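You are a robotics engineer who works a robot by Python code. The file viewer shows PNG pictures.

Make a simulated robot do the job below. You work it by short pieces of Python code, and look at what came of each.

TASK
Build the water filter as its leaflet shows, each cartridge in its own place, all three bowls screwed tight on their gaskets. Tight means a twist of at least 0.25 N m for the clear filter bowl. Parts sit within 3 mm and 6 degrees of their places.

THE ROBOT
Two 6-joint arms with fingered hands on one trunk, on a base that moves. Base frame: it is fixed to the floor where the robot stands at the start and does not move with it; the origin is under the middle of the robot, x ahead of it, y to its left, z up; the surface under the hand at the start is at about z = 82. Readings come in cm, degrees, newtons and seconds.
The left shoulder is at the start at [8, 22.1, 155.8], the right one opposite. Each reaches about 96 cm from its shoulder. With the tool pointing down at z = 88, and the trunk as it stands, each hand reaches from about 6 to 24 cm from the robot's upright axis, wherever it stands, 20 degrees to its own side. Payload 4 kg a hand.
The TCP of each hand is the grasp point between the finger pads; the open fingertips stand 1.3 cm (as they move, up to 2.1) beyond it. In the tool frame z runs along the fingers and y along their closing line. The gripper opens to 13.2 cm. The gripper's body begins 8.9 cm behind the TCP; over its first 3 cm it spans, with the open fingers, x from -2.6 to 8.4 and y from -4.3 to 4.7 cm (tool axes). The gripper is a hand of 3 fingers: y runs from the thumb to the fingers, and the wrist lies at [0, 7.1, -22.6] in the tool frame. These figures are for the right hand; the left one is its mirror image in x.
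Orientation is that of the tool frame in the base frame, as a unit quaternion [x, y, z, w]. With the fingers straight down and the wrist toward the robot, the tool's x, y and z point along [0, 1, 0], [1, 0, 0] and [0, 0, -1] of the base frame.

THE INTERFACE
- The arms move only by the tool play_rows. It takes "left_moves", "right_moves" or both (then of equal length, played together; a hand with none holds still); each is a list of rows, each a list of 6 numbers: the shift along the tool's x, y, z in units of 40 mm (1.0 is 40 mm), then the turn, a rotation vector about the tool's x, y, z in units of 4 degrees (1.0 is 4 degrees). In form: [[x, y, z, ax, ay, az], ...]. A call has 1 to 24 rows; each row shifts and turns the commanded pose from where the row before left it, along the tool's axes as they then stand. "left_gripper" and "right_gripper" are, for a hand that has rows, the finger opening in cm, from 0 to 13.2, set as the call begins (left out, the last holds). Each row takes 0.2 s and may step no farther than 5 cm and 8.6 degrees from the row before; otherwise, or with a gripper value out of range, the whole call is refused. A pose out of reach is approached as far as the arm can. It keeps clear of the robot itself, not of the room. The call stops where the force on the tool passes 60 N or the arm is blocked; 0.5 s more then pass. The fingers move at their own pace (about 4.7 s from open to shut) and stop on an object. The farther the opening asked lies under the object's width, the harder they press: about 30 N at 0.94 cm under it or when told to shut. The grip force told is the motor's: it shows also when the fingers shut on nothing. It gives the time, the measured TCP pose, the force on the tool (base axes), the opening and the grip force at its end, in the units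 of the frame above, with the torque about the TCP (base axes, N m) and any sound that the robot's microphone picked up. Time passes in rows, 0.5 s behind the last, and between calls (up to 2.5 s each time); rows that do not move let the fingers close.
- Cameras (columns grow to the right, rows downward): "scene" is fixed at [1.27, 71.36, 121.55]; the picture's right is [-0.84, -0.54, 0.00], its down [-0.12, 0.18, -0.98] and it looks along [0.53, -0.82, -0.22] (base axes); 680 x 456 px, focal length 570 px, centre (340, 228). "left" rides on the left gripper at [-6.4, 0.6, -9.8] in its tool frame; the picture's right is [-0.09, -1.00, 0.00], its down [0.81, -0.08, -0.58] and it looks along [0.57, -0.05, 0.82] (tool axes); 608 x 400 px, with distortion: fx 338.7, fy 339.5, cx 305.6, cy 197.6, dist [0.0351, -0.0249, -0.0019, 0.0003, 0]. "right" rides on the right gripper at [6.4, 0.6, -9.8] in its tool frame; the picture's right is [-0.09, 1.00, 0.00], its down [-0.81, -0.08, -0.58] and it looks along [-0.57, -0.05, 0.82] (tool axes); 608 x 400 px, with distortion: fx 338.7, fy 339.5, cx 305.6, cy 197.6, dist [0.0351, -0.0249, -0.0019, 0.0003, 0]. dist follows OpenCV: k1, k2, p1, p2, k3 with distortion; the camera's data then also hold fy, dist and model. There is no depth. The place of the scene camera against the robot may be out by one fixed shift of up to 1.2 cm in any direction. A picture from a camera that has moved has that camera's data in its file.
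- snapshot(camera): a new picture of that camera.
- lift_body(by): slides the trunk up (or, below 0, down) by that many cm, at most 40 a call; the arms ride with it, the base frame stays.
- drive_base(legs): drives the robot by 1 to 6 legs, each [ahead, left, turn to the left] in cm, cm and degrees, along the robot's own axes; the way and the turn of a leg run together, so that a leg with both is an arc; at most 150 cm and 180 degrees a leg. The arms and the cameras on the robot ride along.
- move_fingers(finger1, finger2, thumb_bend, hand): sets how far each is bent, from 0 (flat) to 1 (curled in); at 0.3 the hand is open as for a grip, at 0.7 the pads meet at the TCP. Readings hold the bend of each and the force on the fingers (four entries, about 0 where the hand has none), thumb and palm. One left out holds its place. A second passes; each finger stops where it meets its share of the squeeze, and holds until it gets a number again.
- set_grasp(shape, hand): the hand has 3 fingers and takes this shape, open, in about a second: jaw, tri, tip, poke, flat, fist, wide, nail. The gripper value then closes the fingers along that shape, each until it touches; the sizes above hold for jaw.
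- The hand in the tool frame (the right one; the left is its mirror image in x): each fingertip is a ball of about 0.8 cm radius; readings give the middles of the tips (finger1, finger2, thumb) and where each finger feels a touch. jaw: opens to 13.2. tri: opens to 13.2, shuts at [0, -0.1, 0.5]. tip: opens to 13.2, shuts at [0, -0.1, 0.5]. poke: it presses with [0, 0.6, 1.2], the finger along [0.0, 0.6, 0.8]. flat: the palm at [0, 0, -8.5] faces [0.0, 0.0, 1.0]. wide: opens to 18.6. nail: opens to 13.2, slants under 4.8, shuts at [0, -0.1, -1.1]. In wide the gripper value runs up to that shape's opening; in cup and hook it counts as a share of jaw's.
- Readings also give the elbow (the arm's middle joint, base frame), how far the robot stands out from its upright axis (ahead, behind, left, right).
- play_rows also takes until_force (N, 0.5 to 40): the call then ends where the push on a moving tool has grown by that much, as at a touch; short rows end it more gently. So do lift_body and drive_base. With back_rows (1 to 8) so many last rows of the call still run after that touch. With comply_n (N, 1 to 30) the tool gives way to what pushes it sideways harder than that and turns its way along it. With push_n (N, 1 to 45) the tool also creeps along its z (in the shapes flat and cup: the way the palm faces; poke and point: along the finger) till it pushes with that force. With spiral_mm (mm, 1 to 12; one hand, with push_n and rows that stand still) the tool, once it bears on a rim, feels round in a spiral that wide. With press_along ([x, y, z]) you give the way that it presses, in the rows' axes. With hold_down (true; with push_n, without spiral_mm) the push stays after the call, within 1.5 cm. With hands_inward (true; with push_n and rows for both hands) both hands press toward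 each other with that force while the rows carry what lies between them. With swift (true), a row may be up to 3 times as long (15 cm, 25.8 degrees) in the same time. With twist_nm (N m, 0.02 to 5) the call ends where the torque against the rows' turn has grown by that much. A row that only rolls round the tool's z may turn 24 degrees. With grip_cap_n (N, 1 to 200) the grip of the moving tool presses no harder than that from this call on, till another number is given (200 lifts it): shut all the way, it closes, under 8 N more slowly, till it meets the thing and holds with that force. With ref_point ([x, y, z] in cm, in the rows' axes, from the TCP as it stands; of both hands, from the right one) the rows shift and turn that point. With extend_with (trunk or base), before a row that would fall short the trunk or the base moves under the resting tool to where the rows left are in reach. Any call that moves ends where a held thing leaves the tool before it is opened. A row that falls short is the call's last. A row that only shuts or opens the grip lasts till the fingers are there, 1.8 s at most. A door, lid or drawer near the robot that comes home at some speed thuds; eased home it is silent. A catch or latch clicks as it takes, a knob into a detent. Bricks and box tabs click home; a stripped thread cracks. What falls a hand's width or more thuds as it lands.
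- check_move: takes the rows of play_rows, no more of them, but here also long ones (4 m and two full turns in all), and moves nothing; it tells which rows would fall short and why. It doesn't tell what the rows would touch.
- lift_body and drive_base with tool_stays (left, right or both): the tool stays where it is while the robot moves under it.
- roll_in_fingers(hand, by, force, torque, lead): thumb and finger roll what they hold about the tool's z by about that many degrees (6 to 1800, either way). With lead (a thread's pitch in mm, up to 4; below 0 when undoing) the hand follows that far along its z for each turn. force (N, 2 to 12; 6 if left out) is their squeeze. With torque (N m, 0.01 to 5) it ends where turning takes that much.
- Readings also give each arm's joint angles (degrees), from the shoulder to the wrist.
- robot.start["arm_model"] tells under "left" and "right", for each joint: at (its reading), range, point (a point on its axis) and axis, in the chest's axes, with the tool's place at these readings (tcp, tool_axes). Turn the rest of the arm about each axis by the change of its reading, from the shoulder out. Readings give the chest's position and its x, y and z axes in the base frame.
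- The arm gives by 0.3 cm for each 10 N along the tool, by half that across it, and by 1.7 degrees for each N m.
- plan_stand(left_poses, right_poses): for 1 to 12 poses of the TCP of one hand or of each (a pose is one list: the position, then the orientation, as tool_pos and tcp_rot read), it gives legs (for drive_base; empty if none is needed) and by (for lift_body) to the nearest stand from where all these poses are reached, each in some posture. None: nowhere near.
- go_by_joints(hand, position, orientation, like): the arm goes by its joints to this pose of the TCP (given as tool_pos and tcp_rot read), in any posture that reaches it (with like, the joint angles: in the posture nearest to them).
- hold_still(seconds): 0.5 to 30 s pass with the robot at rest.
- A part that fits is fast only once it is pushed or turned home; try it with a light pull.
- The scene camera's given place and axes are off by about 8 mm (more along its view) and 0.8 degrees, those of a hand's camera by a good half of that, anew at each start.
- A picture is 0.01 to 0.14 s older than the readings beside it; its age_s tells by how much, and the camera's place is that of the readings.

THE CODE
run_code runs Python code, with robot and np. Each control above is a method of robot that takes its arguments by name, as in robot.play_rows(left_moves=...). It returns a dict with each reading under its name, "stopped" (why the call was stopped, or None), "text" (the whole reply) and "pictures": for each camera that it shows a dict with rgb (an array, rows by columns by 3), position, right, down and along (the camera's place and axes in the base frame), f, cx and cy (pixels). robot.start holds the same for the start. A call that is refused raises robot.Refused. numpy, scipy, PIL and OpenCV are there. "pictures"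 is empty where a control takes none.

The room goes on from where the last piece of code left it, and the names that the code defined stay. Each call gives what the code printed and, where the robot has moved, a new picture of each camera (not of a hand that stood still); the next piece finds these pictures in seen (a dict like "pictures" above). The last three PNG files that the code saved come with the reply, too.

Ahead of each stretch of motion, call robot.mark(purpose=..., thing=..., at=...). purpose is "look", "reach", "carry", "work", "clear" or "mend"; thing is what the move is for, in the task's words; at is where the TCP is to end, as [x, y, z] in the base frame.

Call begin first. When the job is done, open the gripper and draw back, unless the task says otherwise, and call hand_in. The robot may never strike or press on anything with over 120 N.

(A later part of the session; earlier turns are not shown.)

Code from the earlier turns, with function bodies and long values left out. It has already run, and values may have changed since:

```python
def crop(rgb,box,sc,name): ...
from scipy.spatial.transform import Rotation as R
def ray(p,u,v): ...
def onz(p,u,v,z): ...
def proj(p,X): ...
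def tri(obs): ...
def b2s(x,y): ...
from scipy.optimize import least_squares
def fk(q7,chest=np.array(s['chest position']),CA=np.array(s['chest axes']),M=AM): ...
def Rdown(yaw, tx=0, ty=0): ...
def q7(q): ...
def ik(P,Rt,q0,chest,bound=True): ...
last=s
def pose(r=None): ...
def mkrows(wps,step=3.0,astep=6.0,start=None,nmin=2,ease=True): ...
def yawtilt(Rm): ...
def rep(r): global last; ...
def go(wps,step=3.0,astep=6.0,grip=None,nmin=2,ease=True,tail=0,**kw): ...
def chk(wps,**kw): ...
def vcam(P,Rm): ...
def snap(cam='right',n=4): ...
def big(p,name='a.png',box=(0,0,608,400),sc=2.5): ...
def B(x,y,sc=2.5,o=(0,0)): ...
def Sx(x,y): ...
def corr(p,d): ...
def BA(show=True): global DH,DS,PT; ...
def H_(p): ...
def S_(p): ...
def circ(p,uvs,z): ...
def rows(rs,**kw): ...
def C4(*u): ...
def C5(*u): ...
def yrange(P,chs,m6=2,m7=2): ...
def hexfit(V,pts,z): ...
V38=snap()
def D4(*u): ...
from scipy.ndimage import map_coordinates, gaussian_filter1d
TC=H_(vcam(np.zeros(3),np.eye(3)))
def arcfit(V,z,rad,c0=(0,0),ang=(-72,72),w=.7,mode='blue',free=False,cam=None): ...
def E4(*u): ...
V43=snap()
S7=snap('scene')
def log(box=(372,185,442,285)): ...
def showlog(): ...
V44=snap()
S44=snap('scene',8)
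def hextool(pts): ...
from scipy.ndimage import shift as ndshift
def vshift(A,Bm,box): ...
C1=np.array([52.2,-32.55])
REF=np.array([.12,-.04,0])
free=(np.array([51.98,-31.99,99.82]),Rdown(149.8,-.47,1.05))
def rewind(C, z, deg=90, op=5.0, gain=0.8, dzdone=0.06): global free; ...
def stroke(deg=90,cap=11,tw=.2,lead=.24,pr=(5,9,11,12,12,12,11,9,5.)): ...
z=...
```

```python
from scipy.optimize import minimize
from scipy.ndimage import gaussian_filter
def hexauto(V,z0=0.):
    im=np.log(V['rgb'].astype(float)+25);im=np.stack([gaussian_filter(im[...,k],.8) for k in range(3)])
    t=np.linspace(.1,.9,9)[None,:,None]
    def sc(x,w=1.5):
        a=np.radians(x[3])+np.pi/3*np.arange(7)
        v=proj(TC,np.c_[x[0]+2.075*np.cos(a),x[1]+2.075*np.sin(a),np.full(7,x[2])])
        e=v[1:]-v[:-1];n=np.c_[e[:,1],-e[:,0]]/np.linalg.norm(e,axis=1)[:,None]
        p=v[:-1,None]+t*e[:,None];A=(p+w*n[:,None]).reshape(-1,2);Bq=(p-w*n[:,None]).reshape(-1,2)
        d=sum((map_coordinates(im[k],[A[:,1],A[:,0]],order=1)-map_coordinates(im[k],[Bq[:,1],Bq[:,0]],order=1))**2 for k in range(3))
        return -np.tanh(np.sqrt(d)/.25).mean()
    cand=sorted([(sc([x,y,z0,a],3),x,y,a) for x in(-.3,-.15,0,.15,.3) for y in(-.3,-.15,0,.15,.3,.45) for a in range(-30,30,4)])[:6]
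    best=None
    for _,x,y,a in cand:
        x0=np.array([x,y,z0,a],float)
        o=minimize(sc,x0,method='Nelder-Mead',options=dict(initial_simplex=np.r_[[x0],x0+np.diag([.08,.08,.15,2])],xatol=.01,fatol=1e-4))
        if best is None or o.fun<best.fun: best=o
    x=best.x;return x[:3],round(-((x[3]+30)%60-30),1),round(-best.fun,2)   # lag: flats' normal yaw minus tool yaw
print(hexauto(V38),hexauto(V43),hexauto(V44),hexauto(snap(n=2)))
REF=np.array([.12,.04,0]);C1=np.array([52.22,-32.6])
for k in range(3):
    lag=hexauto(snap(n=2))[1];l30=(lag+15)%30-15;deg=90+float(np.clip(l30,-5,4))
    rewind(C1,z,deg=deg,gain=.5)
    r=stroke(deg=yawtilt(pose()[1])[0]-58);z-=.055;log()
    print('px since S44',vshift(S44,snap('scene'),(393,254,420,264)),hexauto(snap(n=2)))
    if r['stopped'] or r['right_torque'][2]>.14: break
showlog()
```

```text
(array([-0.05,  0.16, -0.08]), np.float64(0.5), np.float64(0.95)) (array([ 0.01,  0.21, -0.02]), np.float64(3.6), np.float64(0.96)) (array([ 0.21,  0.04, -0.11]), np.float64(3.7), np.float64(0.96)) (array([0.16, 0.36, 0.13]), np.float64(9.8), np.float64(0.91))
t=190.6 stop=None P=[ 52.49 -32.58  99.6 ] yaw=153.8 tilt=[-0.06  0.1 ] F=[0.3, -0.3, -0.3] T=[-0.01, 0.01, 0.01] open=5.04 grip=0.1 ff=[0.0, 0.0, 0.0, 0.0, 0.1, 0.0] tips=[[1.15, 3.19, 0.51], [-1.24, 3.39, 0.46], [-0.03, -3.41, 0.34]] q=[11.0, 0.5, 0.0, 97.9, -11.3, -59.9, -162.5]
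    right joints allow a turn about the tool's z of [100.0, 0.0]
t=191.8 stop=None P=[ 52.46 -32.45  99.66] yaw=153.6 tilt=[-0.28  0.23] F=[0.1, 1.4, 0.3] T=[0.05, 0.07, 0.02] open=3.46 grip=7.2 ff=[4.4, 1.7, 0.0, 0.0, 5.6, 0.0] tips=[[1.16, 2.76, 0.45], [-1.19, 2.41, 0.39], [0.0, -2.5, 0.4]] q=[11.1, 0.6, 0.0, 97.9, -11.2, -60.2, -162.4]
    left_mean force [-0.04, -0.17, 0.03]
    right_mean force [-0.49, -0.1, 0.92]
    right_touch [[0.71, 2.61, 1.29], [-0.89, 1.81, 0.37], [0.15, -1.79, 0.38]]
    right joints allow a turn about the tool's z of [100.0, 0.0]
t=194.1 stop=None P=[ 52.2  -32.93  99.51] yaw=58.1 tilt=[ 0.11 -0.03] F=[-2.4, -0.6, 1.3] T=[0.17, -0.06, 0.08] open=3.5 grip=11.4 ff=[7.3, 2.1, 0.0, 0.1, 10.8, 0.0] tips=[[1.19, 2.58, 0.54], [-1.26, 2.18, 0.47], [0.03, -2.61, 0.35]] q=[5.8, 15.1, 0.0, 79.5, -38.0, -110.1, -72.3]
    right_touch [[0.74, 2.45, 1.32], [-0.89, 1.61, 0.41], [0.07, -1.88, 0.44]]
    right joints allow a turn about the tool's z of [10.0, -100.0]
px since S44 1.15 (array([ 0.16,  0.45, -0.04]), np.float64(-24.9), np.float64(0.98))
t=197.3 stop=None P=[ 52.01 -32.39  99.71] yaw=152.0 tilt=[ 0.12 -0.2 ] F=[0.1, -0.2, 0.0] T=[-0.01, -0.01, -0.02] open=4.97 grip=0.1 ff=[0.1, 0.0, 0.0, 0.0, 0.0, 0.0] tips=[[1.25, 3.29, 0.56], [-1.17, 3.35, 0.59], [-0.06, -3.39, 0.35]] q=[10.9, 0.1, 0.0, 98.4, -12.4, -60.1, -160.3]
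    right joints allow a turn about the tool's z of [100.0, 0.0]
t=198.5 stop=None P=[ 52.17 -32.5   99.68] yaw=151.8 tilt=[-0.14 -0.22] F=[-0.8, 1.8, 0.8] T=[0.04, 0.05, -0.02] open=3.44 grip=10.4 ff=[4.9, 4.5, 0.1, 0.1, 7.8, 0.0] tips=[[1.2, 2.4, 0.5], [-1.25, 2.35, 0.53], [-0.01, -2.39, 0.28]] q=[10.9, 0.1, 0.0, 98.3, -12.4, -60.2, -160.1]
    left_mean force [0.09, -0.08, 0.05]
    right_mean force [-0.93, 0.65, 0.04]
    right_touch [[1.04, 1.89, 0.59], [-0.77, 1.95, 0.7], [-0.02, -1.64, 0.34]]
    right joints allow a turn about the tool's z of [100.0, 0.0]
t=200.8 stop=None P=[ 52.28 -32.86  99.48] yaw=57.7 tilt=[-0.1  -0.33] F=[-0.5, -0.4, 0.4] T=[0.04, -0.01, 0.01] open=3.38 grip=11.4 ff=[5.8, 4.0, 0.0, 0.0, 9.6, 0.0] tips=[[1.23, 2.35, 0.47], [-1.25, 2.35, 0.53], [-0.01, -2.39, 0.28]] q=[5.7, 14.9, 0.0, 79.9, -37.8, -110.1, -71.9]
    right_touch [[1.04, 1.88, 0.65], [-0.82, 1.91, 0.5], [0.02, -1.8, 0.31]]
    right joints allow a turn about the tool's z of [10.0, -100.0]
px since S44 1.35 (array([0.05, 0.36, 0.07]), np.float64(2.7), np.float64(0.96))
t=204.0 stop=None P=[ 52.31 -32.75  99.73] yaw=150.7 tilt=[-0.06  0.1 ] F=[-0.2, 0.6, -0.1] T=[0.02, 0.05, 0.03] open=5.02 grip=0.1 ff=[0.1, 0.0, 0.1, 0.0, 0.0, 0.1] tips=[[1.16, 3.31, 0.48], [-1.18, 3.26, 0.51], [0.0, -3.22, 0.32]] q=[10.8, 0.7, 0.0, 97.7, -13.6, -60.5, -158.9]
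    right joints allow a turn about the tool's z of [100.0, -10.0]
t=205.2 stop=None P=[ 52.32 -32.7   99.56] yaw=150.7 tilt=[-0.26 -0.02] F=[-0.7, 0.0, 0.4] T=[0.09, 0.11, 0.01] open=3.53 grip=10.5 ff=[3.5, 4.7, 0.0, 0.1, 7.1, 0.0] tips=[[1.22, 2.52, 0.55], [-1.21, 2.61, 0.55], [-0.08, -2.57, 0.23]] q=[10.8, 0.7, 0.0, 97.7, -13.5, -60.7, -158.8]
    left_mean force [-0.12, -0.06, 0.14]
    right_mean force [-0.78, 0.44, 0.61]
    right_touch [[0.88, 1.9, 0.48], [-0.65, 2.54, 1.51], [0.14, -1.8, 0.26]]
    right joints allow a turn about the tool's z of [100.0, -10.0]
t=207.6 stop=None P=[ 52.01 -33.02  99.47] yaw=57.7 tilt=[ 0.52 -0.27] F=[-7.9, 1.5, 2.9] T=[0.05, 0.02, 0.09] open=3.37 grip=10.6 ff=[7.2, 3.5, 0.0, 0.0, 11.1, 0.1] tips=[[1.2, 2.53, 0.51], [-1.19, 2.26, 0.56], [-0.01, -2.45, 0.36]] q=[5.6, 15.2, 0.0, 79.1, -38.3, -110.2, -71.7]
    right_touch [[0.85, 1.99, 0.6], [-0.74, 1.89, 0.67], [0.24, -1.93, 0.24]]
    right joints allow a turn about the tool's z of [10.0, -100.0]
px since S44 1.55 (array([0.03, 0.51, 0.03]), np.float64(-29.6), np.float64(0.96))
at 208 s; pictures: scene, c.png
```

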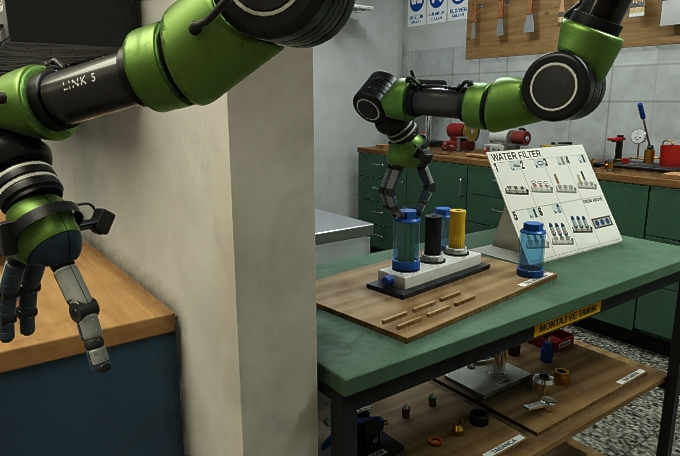

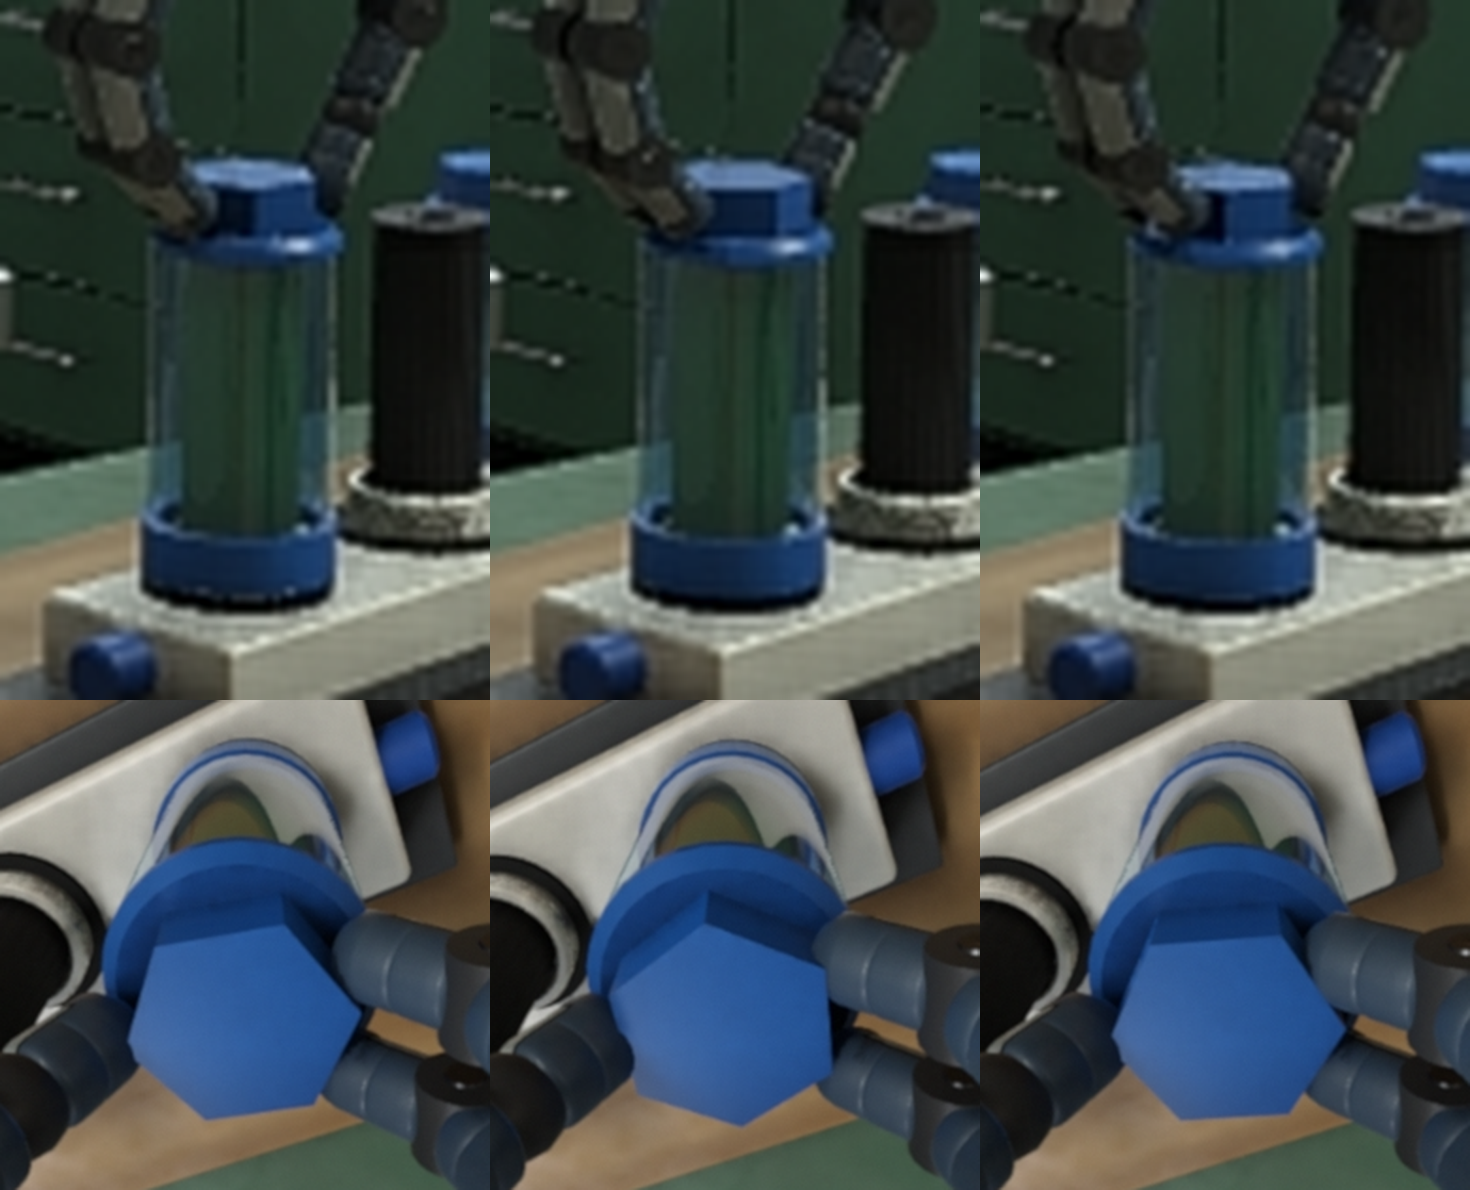

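```python
REF=np.array([.06,.02,0]);C1=np.array([52.25,-32.55])
def cycle(C,z,yend,pr,tw=.15,cap=11,ymax=153):
    lag=hexauto(snap(n=2))[1];y0=yawtilt(pose()[1])[0]
    tgt=y0+lag+30*np.floor((ymax+5-y0-lag)/30);tgt=min(tgt,ymax)
    rewind(C,z,deg=tgt-y0,gain=.5,dzdone=.05)
    return stroke(deg=yawtilt(pose()[1])[0]-yend,pr=pr,tw=tw,cap=cap,lead=.2)
for k in range(3):
    r=cycle(C1,z,58,(4,7,8,8,8,8,8,8,8,8,8,5));z-=.05;log()
    print('px since S44',vshift(S44,snap('scene'),(393,254,420,264)),hexauto(snap(n=2)))
    if r['stopped'] or r['right_torque'][2]>.14: break
showlog()
```

```text
t=212.0 stop=None P=[ 52.32 -32.55  99.48] yaw=148.3 tilt=[-0.06  0.1 ] F=[0.1, 0.1, 0.4] T=[0.02, 0.02, -0.02] open=5.02 grip=0.1 ff=[0.0, 0.0, 0.0, 0.1, 0.0, 0.0] tips=[[1.22, 3.26, 0.58], [-1.17, 3.14, 0.52], [0.02, -3.43, 0.41]] q=[10.3, 0.5, 0.0, 97.7, -15.5, -61.0, -155.8]
    right joints allow a turn about the tool's z of [100.0, -10.0]
t=213.2 stop=None P=[ 52.16 -32.64  99.44] yaw=148.3 tilt=[-0.06  0.1 ] F=[-1.6, 1.5, 0.1] T=[0.06, 0.06, -0.04] open=3.49 grip=11.3 ff=[4.9, 5.5, 0.1, 0.1, 7.9, 0.0] tips=[[1.21, 2.51, 0.55], [-1.22, 2.57, 0.55], [0.06, -2.42, 0.26]] q=[10.3, 0.5, 0.0, 97.7, -15.6, -61.0, -155.7]
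    left_mean force [-0.04, 0.02, -0.16]
    right_mean force [-1.24, 0.69, -0.1]
    right_touch [[1.01, 1.99, 0.41], [-0.9, 2.16, 0.87], [-0.06, -1.77, 0.25]]
    right joints allow a turn about the tool's z of [100.0, -10.0]
t=216.1 stop=None P=[ 52.2  -32.8   99.47] yaw=58.2 tilt=[-0.08  0.14] F=[-5.0, 1.6, 1.0] T=[0.09, -0.04, 0.03] open=3.41 grip=11.3 ff=[4.9, 4.3, 0.0, 0.0, 9.9, 0.0] tips=[[1.21, 2.51, 0.55], [-1.19, 2.51, 0.44], [0.06, -2.42, 0.26]] q=[5.7, 15.1, 0.0, 79.4, -37.7, -109.8, -72.3]
    right_touch [[1.02, 2.05, 0.71], [-0.9, 1.98, 0.83], [-0.03, -1.79, 0.32]]
    right joints allow a turn about the tool's z of [10.0, -100.0]
px since S44 1.8 (array([-0.02,  0.36,  0.05]), np.float64(0.3), np.float64(0.96))
t=220.2 stop=None P=[ 52.29 -32.75  99.52] yaw=148.6 tilt=[0.3  0.17] F=[0.2, 0.0, 0.8] T=[-0.01, 0.0, 0.01] open=4.91 grip=0.1 ff=[0.1, 0.1, 0.0, 0.0, 0.1, 0.0] tips=[[1.22, 3.28, 0.5], [-1.24, 3.32, 0.49], [-0.02, -3.39, 0.42]] q=[10.3, 0.5, 0.0, 97.7, -15.6, -60.8, -155.8]
    right joints allow a turn about the tool's z of [100.0, -10.0]
t=221.3 stop=None P=[ 52.29 -32.78  99.51] yaw=148.4 tilt=[0.04 0.16] F=[1.0, -0.3, 0.3] T=[-0.01, 0.03, 0.0] open=3.26 grip=10.7 ff=[3.7, 4.0, 0.1, 0.0, 8.6, 0.0] tips=[[1.24, 2.36, 0.43], [-1.21, 2.43, 0.44], [-0.08, -2.51, 0.47]] q=[10.4, 0.5, 0.0, 97.7, -15.5, -61.0, -155.9]
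    left_mean force [0.01, -0.04, 0.14]
    right_mean force [0.66, -0.09, 0.37]
    right_touch [[0.98, 1.85, 0.62], [-0.91, 1.91, 0.59], [0.0, -1.9, 0.36]]
    right joints allow a turn about the tool's z of [100.0, -10.0]
t=224.2 stop=None P=[ 52.04 -32.79  99.45] yaw=57.8 tilt=[ 0.16 -0.28] F=[-3.8, -0.8, -0.4] T=[0.01, 0.01, 0.06] open=3.23 grip=10.8 ff=[5.2, 3.0, 0.1, 0.1, 11.2, 0.1] tips=[[1.18, 2.33, 0.5], [-1.21, 2.24, 0.44], [-0.08, -2.51, 0.47]] q=[5.6, 14.8, 0.0, 79.7, -37.9, -110.0, -71.7]
    right_touch [[0.94, 1.89, 0.62], [-0.78, 1.76, 0.54], [-0.01, -1.96, 0.36]]
    right joints allow a turn about the tool's z of [10.0, -100.0]
px since S44 1.95 (array([-0.07,  0.47, -0.  ]), np.float64(-29.9), np.float64(0.96))
t=227.4 stop=None P=[ 52.14 -32.64  99.53] yaw=147.9 tilt=[-0.16  0.04] F=[-0.2, 0.4, 0.0] T=[0.02, 0.04, -0.01] open=4.95 grip=0.1 ff=[0.1, 0.0, 0.0, 0.1, 0.0, 0.0] tips=[[1.16, 3.18, 0.53], [-1.15, 3.21, 0.45], [-0.01, -3.47, 0.36]] q=[10.3, 0.6, 0.0, 97.7, -15.6, -61.3, -155.4]
    right joints allow a turn about the tool's z of [100.0, -10.0]
t=228.6 stop=None P=[ 52.09 -32.6   99.48] yaw=147.9 tilt=[-0.26 -0.01] F=[-1.3, 0.6, -0.3] T=[0.0, 0.04, -0.02] open=3.33 grip=11.1 ff=[5.1, 5.0, 0.0, 0.0, 8.8, 0.0] tips=[[1.1, 2.43, 0.4], [-1.25, 2.44, 0.48], [0.03, -2.42, 0.25]] q=[10.3, 0.6, 0.0, 97.6, -15.6, -61.4, -155.2]
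    left_mean force [-0.05, -0.17, -0.09]
    right_mean force [-0.71, 0.23, 0.19]
    right_touch [[1.21, 1.92, 0.51], [-1.0, 1.91, 0.53], [-0.01, -1.8, 0.37]]
    right joints allow a turn about the tool's z of [100.0, -10.0]
t=230.0 stop=stopped in row 5 (right hand): the torque grew by the amount asked; the commanded pose is now the measured one P=[ 52.3  -32.51  99.37] yaw=127.3 tilt=[-0.22 -0.44] F=[3.3, 3.6, -0.3] T=[0.04, -0.02, -0.17] open=3.13 grip=10.5 ff=[6.7, 6.7, 0.0, 0.0, 8.7, 0.0] tips=[[1.1, 2.43, 0.4], [-1.14, 2.15, 0.54], [0.03, -2.42, 0.25]] q=[7.4, 2.7, 0.0, 95.2, -28.6, -69.7, -131.4]
    right_touch [[1.14, 1.88, 0.58], [-0.71, 1.81, 0.49], [0.11, -1.67, 0.28]]
    right joints allow a turn about the tool's z of [80.0, -30.0]
    stopped in row 5 (right hand) the torque grew by the amount asked; the commanded pose is now the measured one
px since S44 2.0 (array([0.15, 0.4 , 0.09]), np.float64(7.5), np.float64(0.8))
at 230 s; pictures: scene, right, c.png
```

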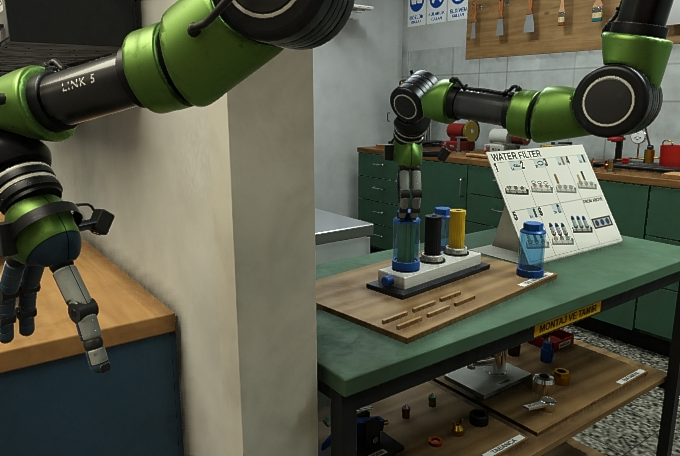

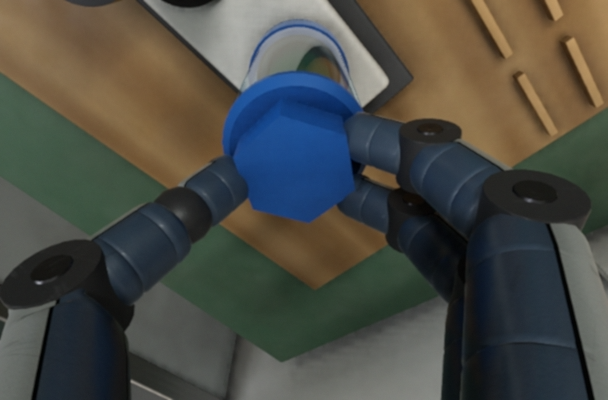

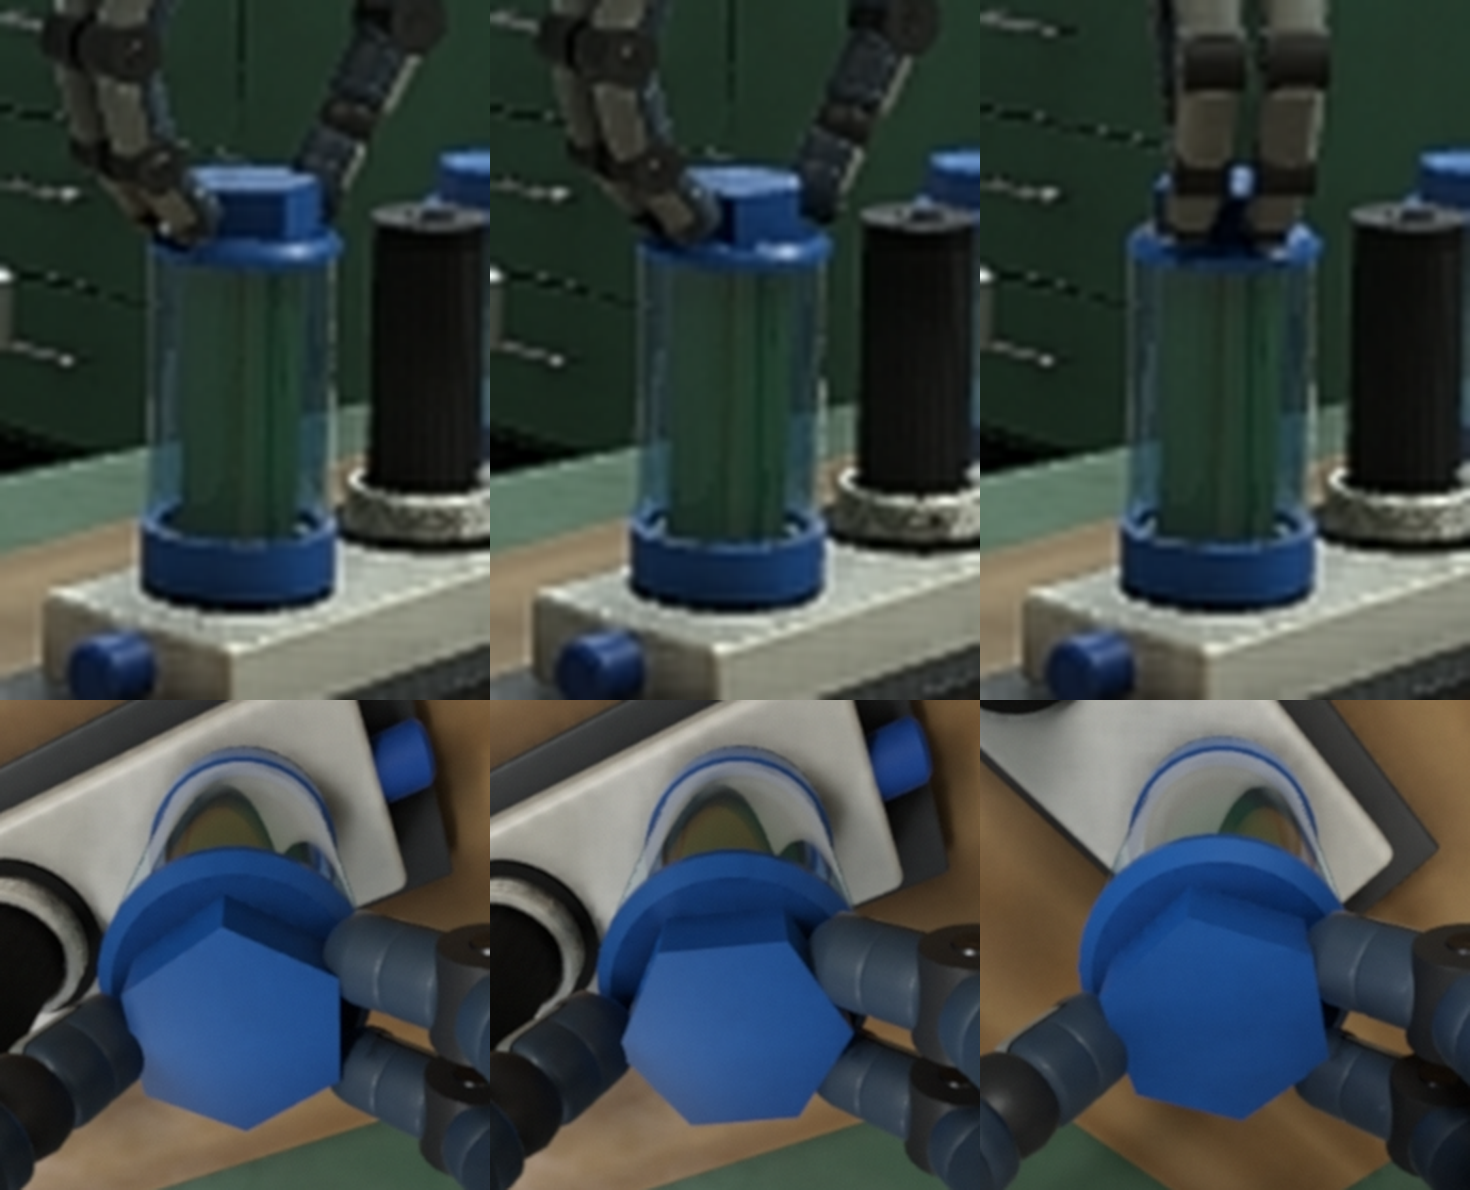

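```python
def tighten(target=.36,maxdeg=24):
    tot=0;first=True
    while tot<maxdeg:
        T=last['right_torque'][2]
        if T>=target and not first: break
        a=float(np.clip((target+.04-T)/.09,.8,4))
        n=3 if a>2 else 2
        r=rows(([[0,0,0]]*2 if first else [])+[[0,0,0,0,0,a/n]]*n,grip=2.0,grip_cap_n=20);tot+=a;first=False
        print('   ->',round(tot,1),r['right_torque'][2],hexauto(snap(n=2)))
        if r['stopped'] or any('sound' in k or 'heard' in k for k in r): break
tighten()
V45=snap();big(V45,'b.png',box=(150,0,450,260),sc=3);S45=snap('scene',8);crop(S45['rgb'],(372,185,442,285),10,'c.png')
```

```text
t=231.4 stop=None P=[ 52.3  -32.55  99.35] yaw=123.9 tilt=[-0.3  -0.21] F=[4.0, 0.8, -0.2] T=[0.03, -0.01, 0.14] open=3.08 grip=19.8 ff=[9.9, 6.8, 0.0, 0.0, 18.8, 0.0] tips=[[1.1, 2.43, 0.4], [-1.14, 2.15, 0.54], [-0.01, -2.3, 0.19]] q=[6.9, 3.2, 0.0, 94.7, -30.4, -71.7, -127.8]
    right_touch [[1.1, 1.82, 0.47], [-0.72, 1.72, 0.59], [0.07, -1.66, 0.32]]
    right joints allow a turn about the tool's z of [70.0, -30.0]
   -> 4.0 0.14 (array([0.13, 0.42, 0.13]), np.float64(10.2), np.float64(0.76))
t=232.3 stop=None P=[ 52.38 -32.57  99.28] yaw=121.6 tilt=[-0.35 -0.46] F=[4.0, 0.8, -0.2] T=[0.03, 0.01, 0.22] open=3.08 grip=20.5 ff=[10.3, 6.2, 0.0, 0.1, 19.4, 0.0] tips=[[1.24, 2.25, 0.43], [-1.14, 2.15, 0.54], [-0.01, -2.3, 0.19]] q=[6.7, 3.4, 0.0, 94.3, -31.4, -72.9, -125.2]
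    right_touch [[1.09, 1.78, 0.48], [-0.64, 1.67, 0.54], [0.1, -1.66, 0.33]]
    right joints allow a turn about the tool's z of [70.0, -40.0]
   -> 6.9 0.22 (array([0.13, 0.41, 0.1 ]), np.float64(11.5), np.float64(0.75))
t=233.0 stop=None P=[ 52.4  -32.57  99.27] yaw=119.7 tilt=[-0.24 -0.42] F=[2.9, 0.8, 0.7] T=[0.03, 0.05, 0.28] open=3.08 grip=20.1 ff=[11.5, 5.8, 0.0, 0.0, 19.4, 0.0] tips=[[1.24, 2.25, 0.43], [-1.14, 2.15, 0.54], [-0.01, -2.3, 0.19]] q=[6.5, 3.7, 0.0, 94.0, -32.2, -73.8, -123.4]
    right_touch [[1.13, 1.84, 0.52], [-0.67, 1.71, 0.47], [0.07, -1.7, 0.32]]
    right joints allow a turn about the tool's z of [70.0, -40.0]
   -> 8.9 0.28 (array([0.14, 0.42, 0.1 ]), np.float64(11.1), np.float64(0.74))
t=233.6 stop=None P=[ 52.4  -32.57  99.27] yaw=118.0 tilt=[-0.19 -0.17] F=[3.1, -0.1, 0.4] T=[0.03, 0.0, 0.29] open=3.06 grip=19.6 ff=[10.7, 5.8, 0.1, 0.1, 19.5, 0.0] tips=[[1.24, 2.25, 0.43], [-1.14, 2.15, 0.54], [-0.01, -2.3, 0.19]] q=[6.2, 4.1, 0.0, 93.6, -33.1, -75.0, -121.8]
    right_touch [[1.04, 1.76, 0.49], [-0.69, 1.65, 0.49], [0.06, -1.69, 0.31]]
    right joints allow a turn about the tool's z of [70.0, -40.0]
   -> 10.2 0.29 (array([0.15, 0.42, 0.1 ]), np.float64(11.6), np.float64(0.72))
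t=234.3 stop=None P=[ 52.39 -32.59  99.27] yaw=116.8 tilt=[-0.2  -0.16] F=[3.9, 0.2, 0.1] T=[0.05, 0.01, 0.3] open=3.06 grip=19.9 ff=[10.6, 6.0, 0.0, 0.0, 19.7, 0.0] tips=[[1.24, 2.25, 0.43], [-1.14, 2.15, 0.54], [-0.01, -2.3, 0.19]] q=[6.1, 4.2, 0.0, 93.5, -33.5, -75.6, -120.7]
    right_touch [[1.0, 1.81, 0.53], [-0.7, 1.69, 0.51], [0.11, -1.62, 0.26]]
    right joints allow a turn about the tool's z of [70.0, -40.0]
   -> 11.4 0.3 (array([0.15, 0.43, 0.1 ]), np.float64(12.8), np.float64(0.71))
t=235.1 stop=None P=[ 52.4  -32.59  99.27] yaw=116.0 tilt=[-0.31 -0.19] F=[3.9, -0.9, -0.5] T=[0.04, -0.01, 0.33] open=3.06 grip=20.2 ff=[11.0, 5.8, 0.0, 0.0, 19.5, 0.1] tips=[[1.24, 2.25, 0.43], [-1.14, 2.15, 0.54], [-0.01, -2.3, 0.19]] q=[6.1, 4.3, 0.0, 93.3, -33.8, -76.1, -119.8]
    right_touch [[0.99, 1.76, 0.55], [-0.75, 1.66, 0.5], [0.04, -1.68, 0.33]]
    right joints allow a turn about the tool's z of [60.0, -40.0]
   -> 12.6 0.33 (array([0.16, 0.43, 0.09]), np.float64(12.9), np.float64(0.69))
t=235.6 stop=None P=[ 52.4  -32.6   99.27] yaw=115.3 tilt=[-0.17 -0.27] F=[3.4, 0.2, 0.3] T=[0.09, 0.02, 0.35] open=3.06 grip=20.1 ff=[11.1, 6.0, 0.1, 0.0, 19.5, 0.0] tips=[[1.24, 2.25, 0.43], [-1.14, 2.15, 0.54], [-0.01, -2.3, 0.19]] q=[6.0, 4.4, 0.0, 93.2, -34.0, -76.4, -119.3]
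    right_touch [[1.04, 1.78, 0.53], [-0.78, 1.73, 0.52], [0.04, -1.66, 0.39]]
    right joints allow a turn about the tool's z of [60.0, -40.0]
   -> 13.4 0.35 (array([0.15, 0.44, 0.11]), np.float64(13.1), np.float64(0.69))
t=236.3 stop=None P=[ 52.4  -32.61  99.27] yaw=114.4 tilt=[-0.02 -0.47] F=[3.2, -0.3, -0.4] T=[0.05, 0.0, 0.38] open=3.06 grip=20.0 ff=[11.8, 5.8, 0.1, 0.1, 19.6, 0.0] tips=[[1.24, 2.25, 0.43], [-1.14, 2.15, 0.54], [-0.01, -2.3, 0.19]] q=[6.0, 4.5, 0.0, 93.1, -34.3, -76.8, -118.4]
    right_touch [[1.14, 1.7, 0.54], [-0.73, 1.7, 0.5], [0.04, -1.73, 0.34]]
    right joints allow a turn about the tool's z of [60.0, -40.0]
   -> 14.2 0.38 (array([0.15, 0.44, 0.11]), np.float64(13.2), np.float64(0.68))
at 236 s; pictures: scene, right, b.png, c.png
```

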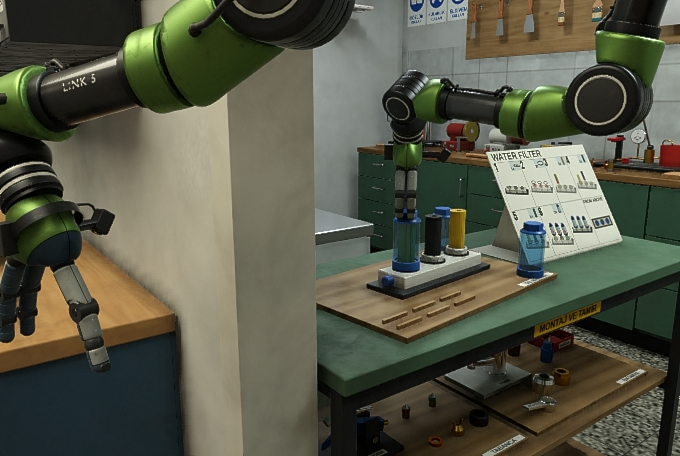

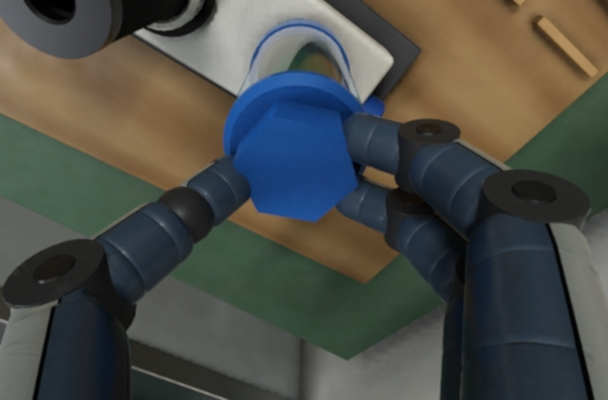

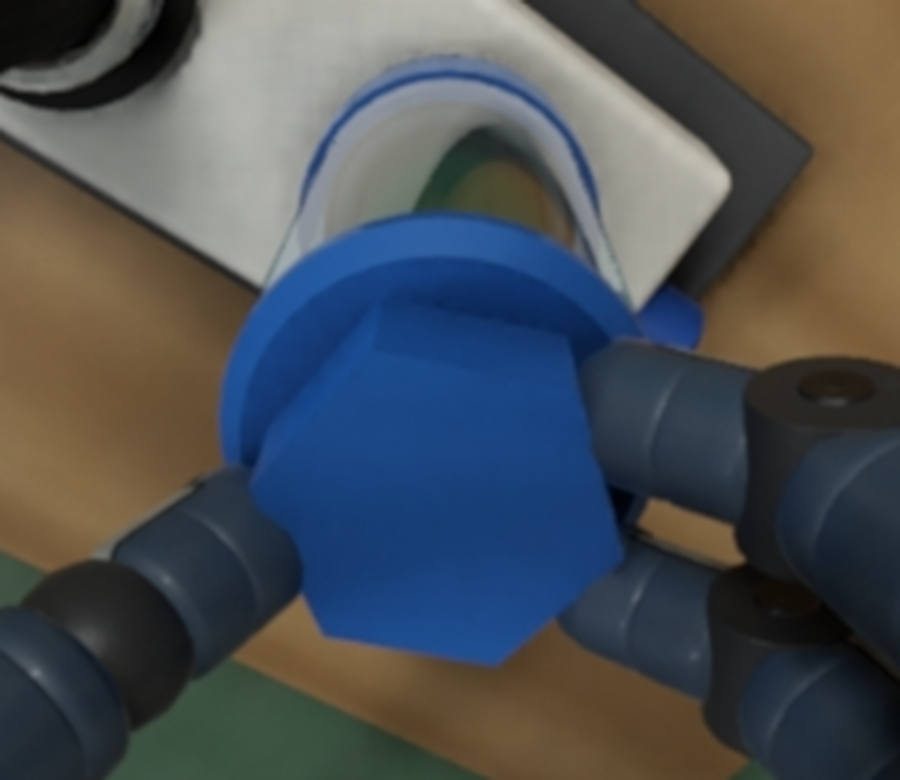

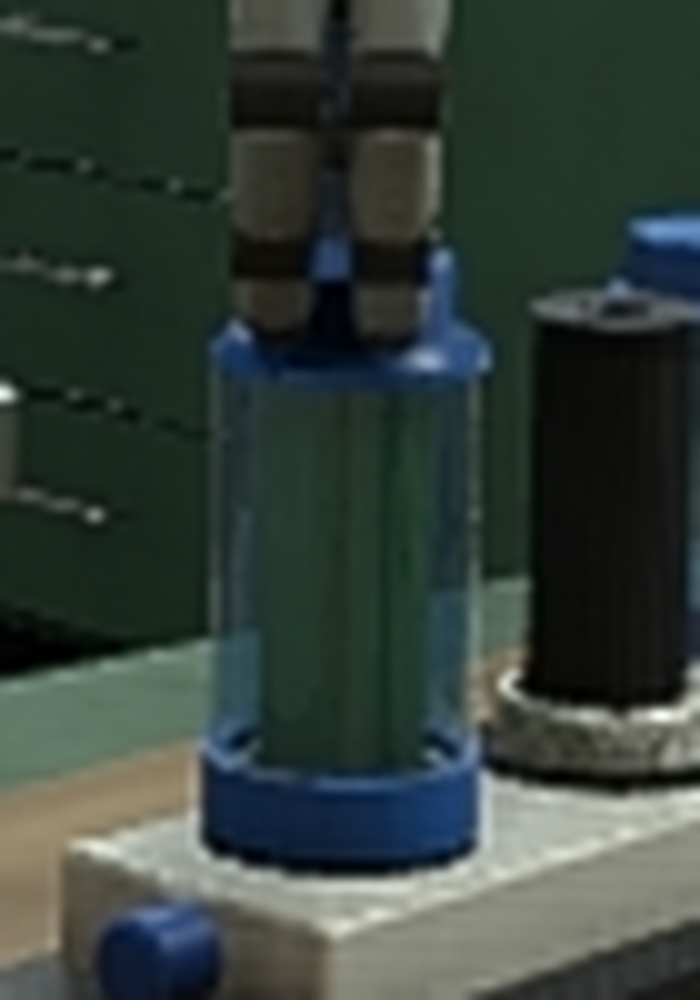

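```python
robot.mark(purpose="clear",thing="clear filter bowl",at=[52,-32.8,102.5])
r=rows([[0,0,0]],grip=5.3)
robot.mark(purpose="reach",thing="clear filter bowl",at=[32.65,-54.85,95.1])
r=go([((51.8,-33,102.6),Rdown(114)),((40,-46,102.5),Rdown(110)),((33,-54.4,99),Rdown(108)),((32.65,-54.85,97),Rdown(108))],step=2.6)
V46=snap();big(V46,'b.png');print(hexauto(V46,2.0))
```

```text
t=237.4 stop=None P=[ 52.28 -32.57  99.46] yaw=113.8 tilt=[-0.06 -0.25] F=[0.6, -0.1, -1.1] T=[0.02, 0.03, -0.02] open=5.33 grip=0.0 ff=[0.1, 0.0, 0.1, 0.0, 0.0, 0.0] tips=[[1.25, 3.37, 0.47], [-1.16, 3.51, 0.46], [-0.05, -3.5, 0.36]] q=[5.9, 4.6, 0.0, 93.0, -34.6, -77.3, -117.9]
    left_mean force [0.08, -0.15, 0.03]
    right_mean force [1.43, 0.46, -0.81]
    right joints allow a turn about the tool's z of [60.0, -40.0]
t=241.1 stop=None P=[ 32.64 -54.89  97.  ] yaw=108.1 tilt=[-0.13  0.1 ] F=[0.1, 0.1, -0.2] T=[-0.03, -0.04, -0.04] open=5.34 grip=0.1 ff=[0.0, 0.0, 0.0, 0.0, 0.0, 0.0] tips=[[1.25, 3.37, 0.47], [-1.16, 3.51, 0.46], [0.0, -3.67, 0.42]] q=[49.6, -6.0, 0.0, 100.3, -16.9, -57.7, -153.3]
    right joints allow a turn about the tool's z of [100.0, -10.0]
(array([0.18, 0.07, 1.79]), np.float64(0.3), np.float64(0.73))
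at 241 s; pictures: scene, right, b.png
```

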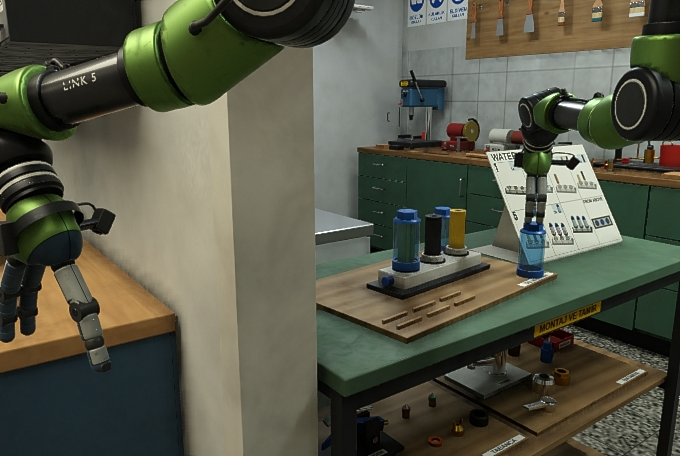

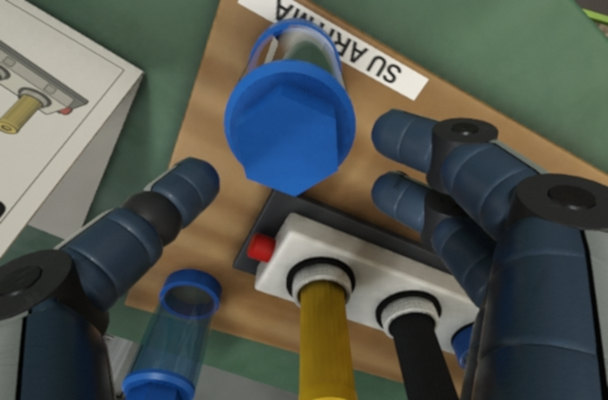

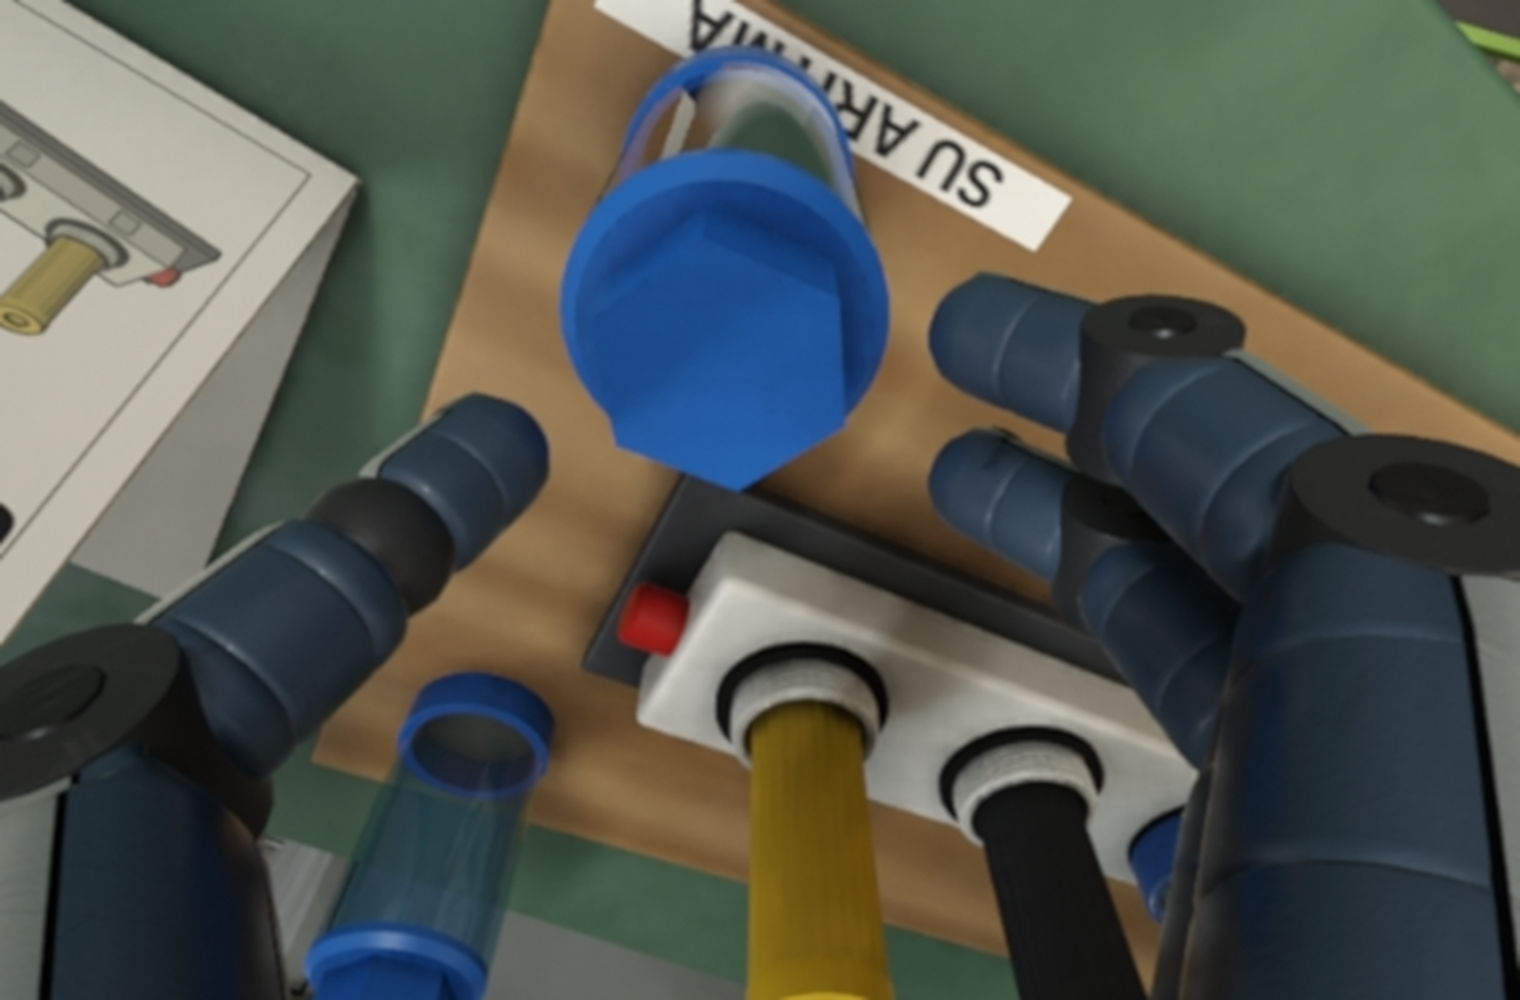

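```python
r=rows([[.05,-.09,.5],[.05,-.09,.5],[0,0,.45],[0,0,.3]])
print(hexauto(snap(n=2)))
r=rows([[0,0,0]]*5,grip=2.3,grip_cap_n=14)
zb=pose()[0][2]-83.2;print(hexauto(snap(n=2)),zb)
assert 3.1<r['right_opening']<3.7
robot.mark(purpose="carry",thing="clear filter bowl",at=[50.15,-41.1,100.1])
r=go([((33,-54.5,100),Rdown(108)),((38,-50,109.8),Rdown(118)),((45.5,-44.2,111.4),Rdown(131)),((50.15,-41.1,98.6+zb),Rdown(140))],step=2.4)
V47=snap();big(V47,'b.png',box=(150,0,450,260),sc=4);S7=snap('scene');crop(S7['rgb'],(390,132,480,272),7,'c.png')
P,Rm=pose();print(hexauto(V47),'foot',arcfit(V47,zb,2.85),'gasket',arcfit(V47,P[2]-87.3,2.95,w=.5,mode='dark',ang=(-60,60)))
```

```text
t=242.5 stop=None P=[ 32.43 -55.12  95.22] yaw=108.1 tilt=[-0.02  0.11] F=[0.6, 0.7, -0.2] T=[-0.04, 0.03, 0.0] open=5.34 grip=0.0 ff=[0.0, 0.0, 0.1, 0.1, 0.0, 0.0] tips=[[1.25, 3.37, 0.47], [-1.16, 3.51, 0.46], [0.0, -3.67, 0.42]] q=[49.8, -5.7, 0.0, 97.1, -17.4, -54.8, -152.5]
    right joints allow a turn about the tool's z of [100.0, -10.0]
(array([0.07, 0.26, 0.11]), np.float64(0.2), np.float64(0.78))
t=244.2 stop=None P=[ 32.42 -55.11  95.2 ] yaw=108.1 tilt=[-0.13  0.1 ] F=[-0.1, 0.6, -0.4] T=[0.02, 0.01, -0.01] open=3.33 grip=14.4 ff=[6.3, 5.3, 0.0, 0.0, 12.0, 0.1] tips=[[1.23, 2.33, 0.58], [-1.16, 2.37, 0.43], [0.02, -2.4, 0.3]] q=[49.8, -5.7, 0.0, 97.1, -17.3, -54.8, -152.5]
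    left_mean force [0.21, -0.12, -0.05]
    right_mean force [0.13, -0.11, -0.11]
    right_touch [[1.1, 1.93, 0.43], [-0.85, 1.9, 0.5], [-0.02, -1.74, 0.21]]
    right joints allow a turn about the tool's z of [100.0, -10.0]
(array([0.07, 0.38, 0.13]), np.float64(1.7), np.float64(0.76)) 12.0
t=248.1 stop=None P=[ 50.37 -41.13 110.54] yaw=139.5 tilt=[-0.11 -0.3 ] F=[0.5, -0.1, -1.2] T=[0.02, -0.01, -0.02] open=3.33 grip=14.5 ff=[6.7, 5.0, 0.0, 0.0, 12.2, 0.0] tips=[[1.23, 2.33, 0.58], [-1.16, 2.37, 0.43], [0.02, -2.4, 0.3]] q=[21.8, 5.0, 0.0, 111.3, -11.7, -78.1, -162.9]
    right_touch [[1.09, 1.83, 0.53], [-0.83, 1.89, 0.52], [0.05, -1.8, 0.29]]
    right joints allow a turn about the tool's z of [70.0, 0.0]
(array([0.07, 0.38, 0.14]), np.float64(2.5), np.float64(0.79)) foot (array([0.02, 0.11]), 2.85, np.float64(0.024)) gasket (array([0.19, 0.52]), 2.95, np.float64(0.028))
at 248 s; pictures: scene, right, b.png, c.png
```

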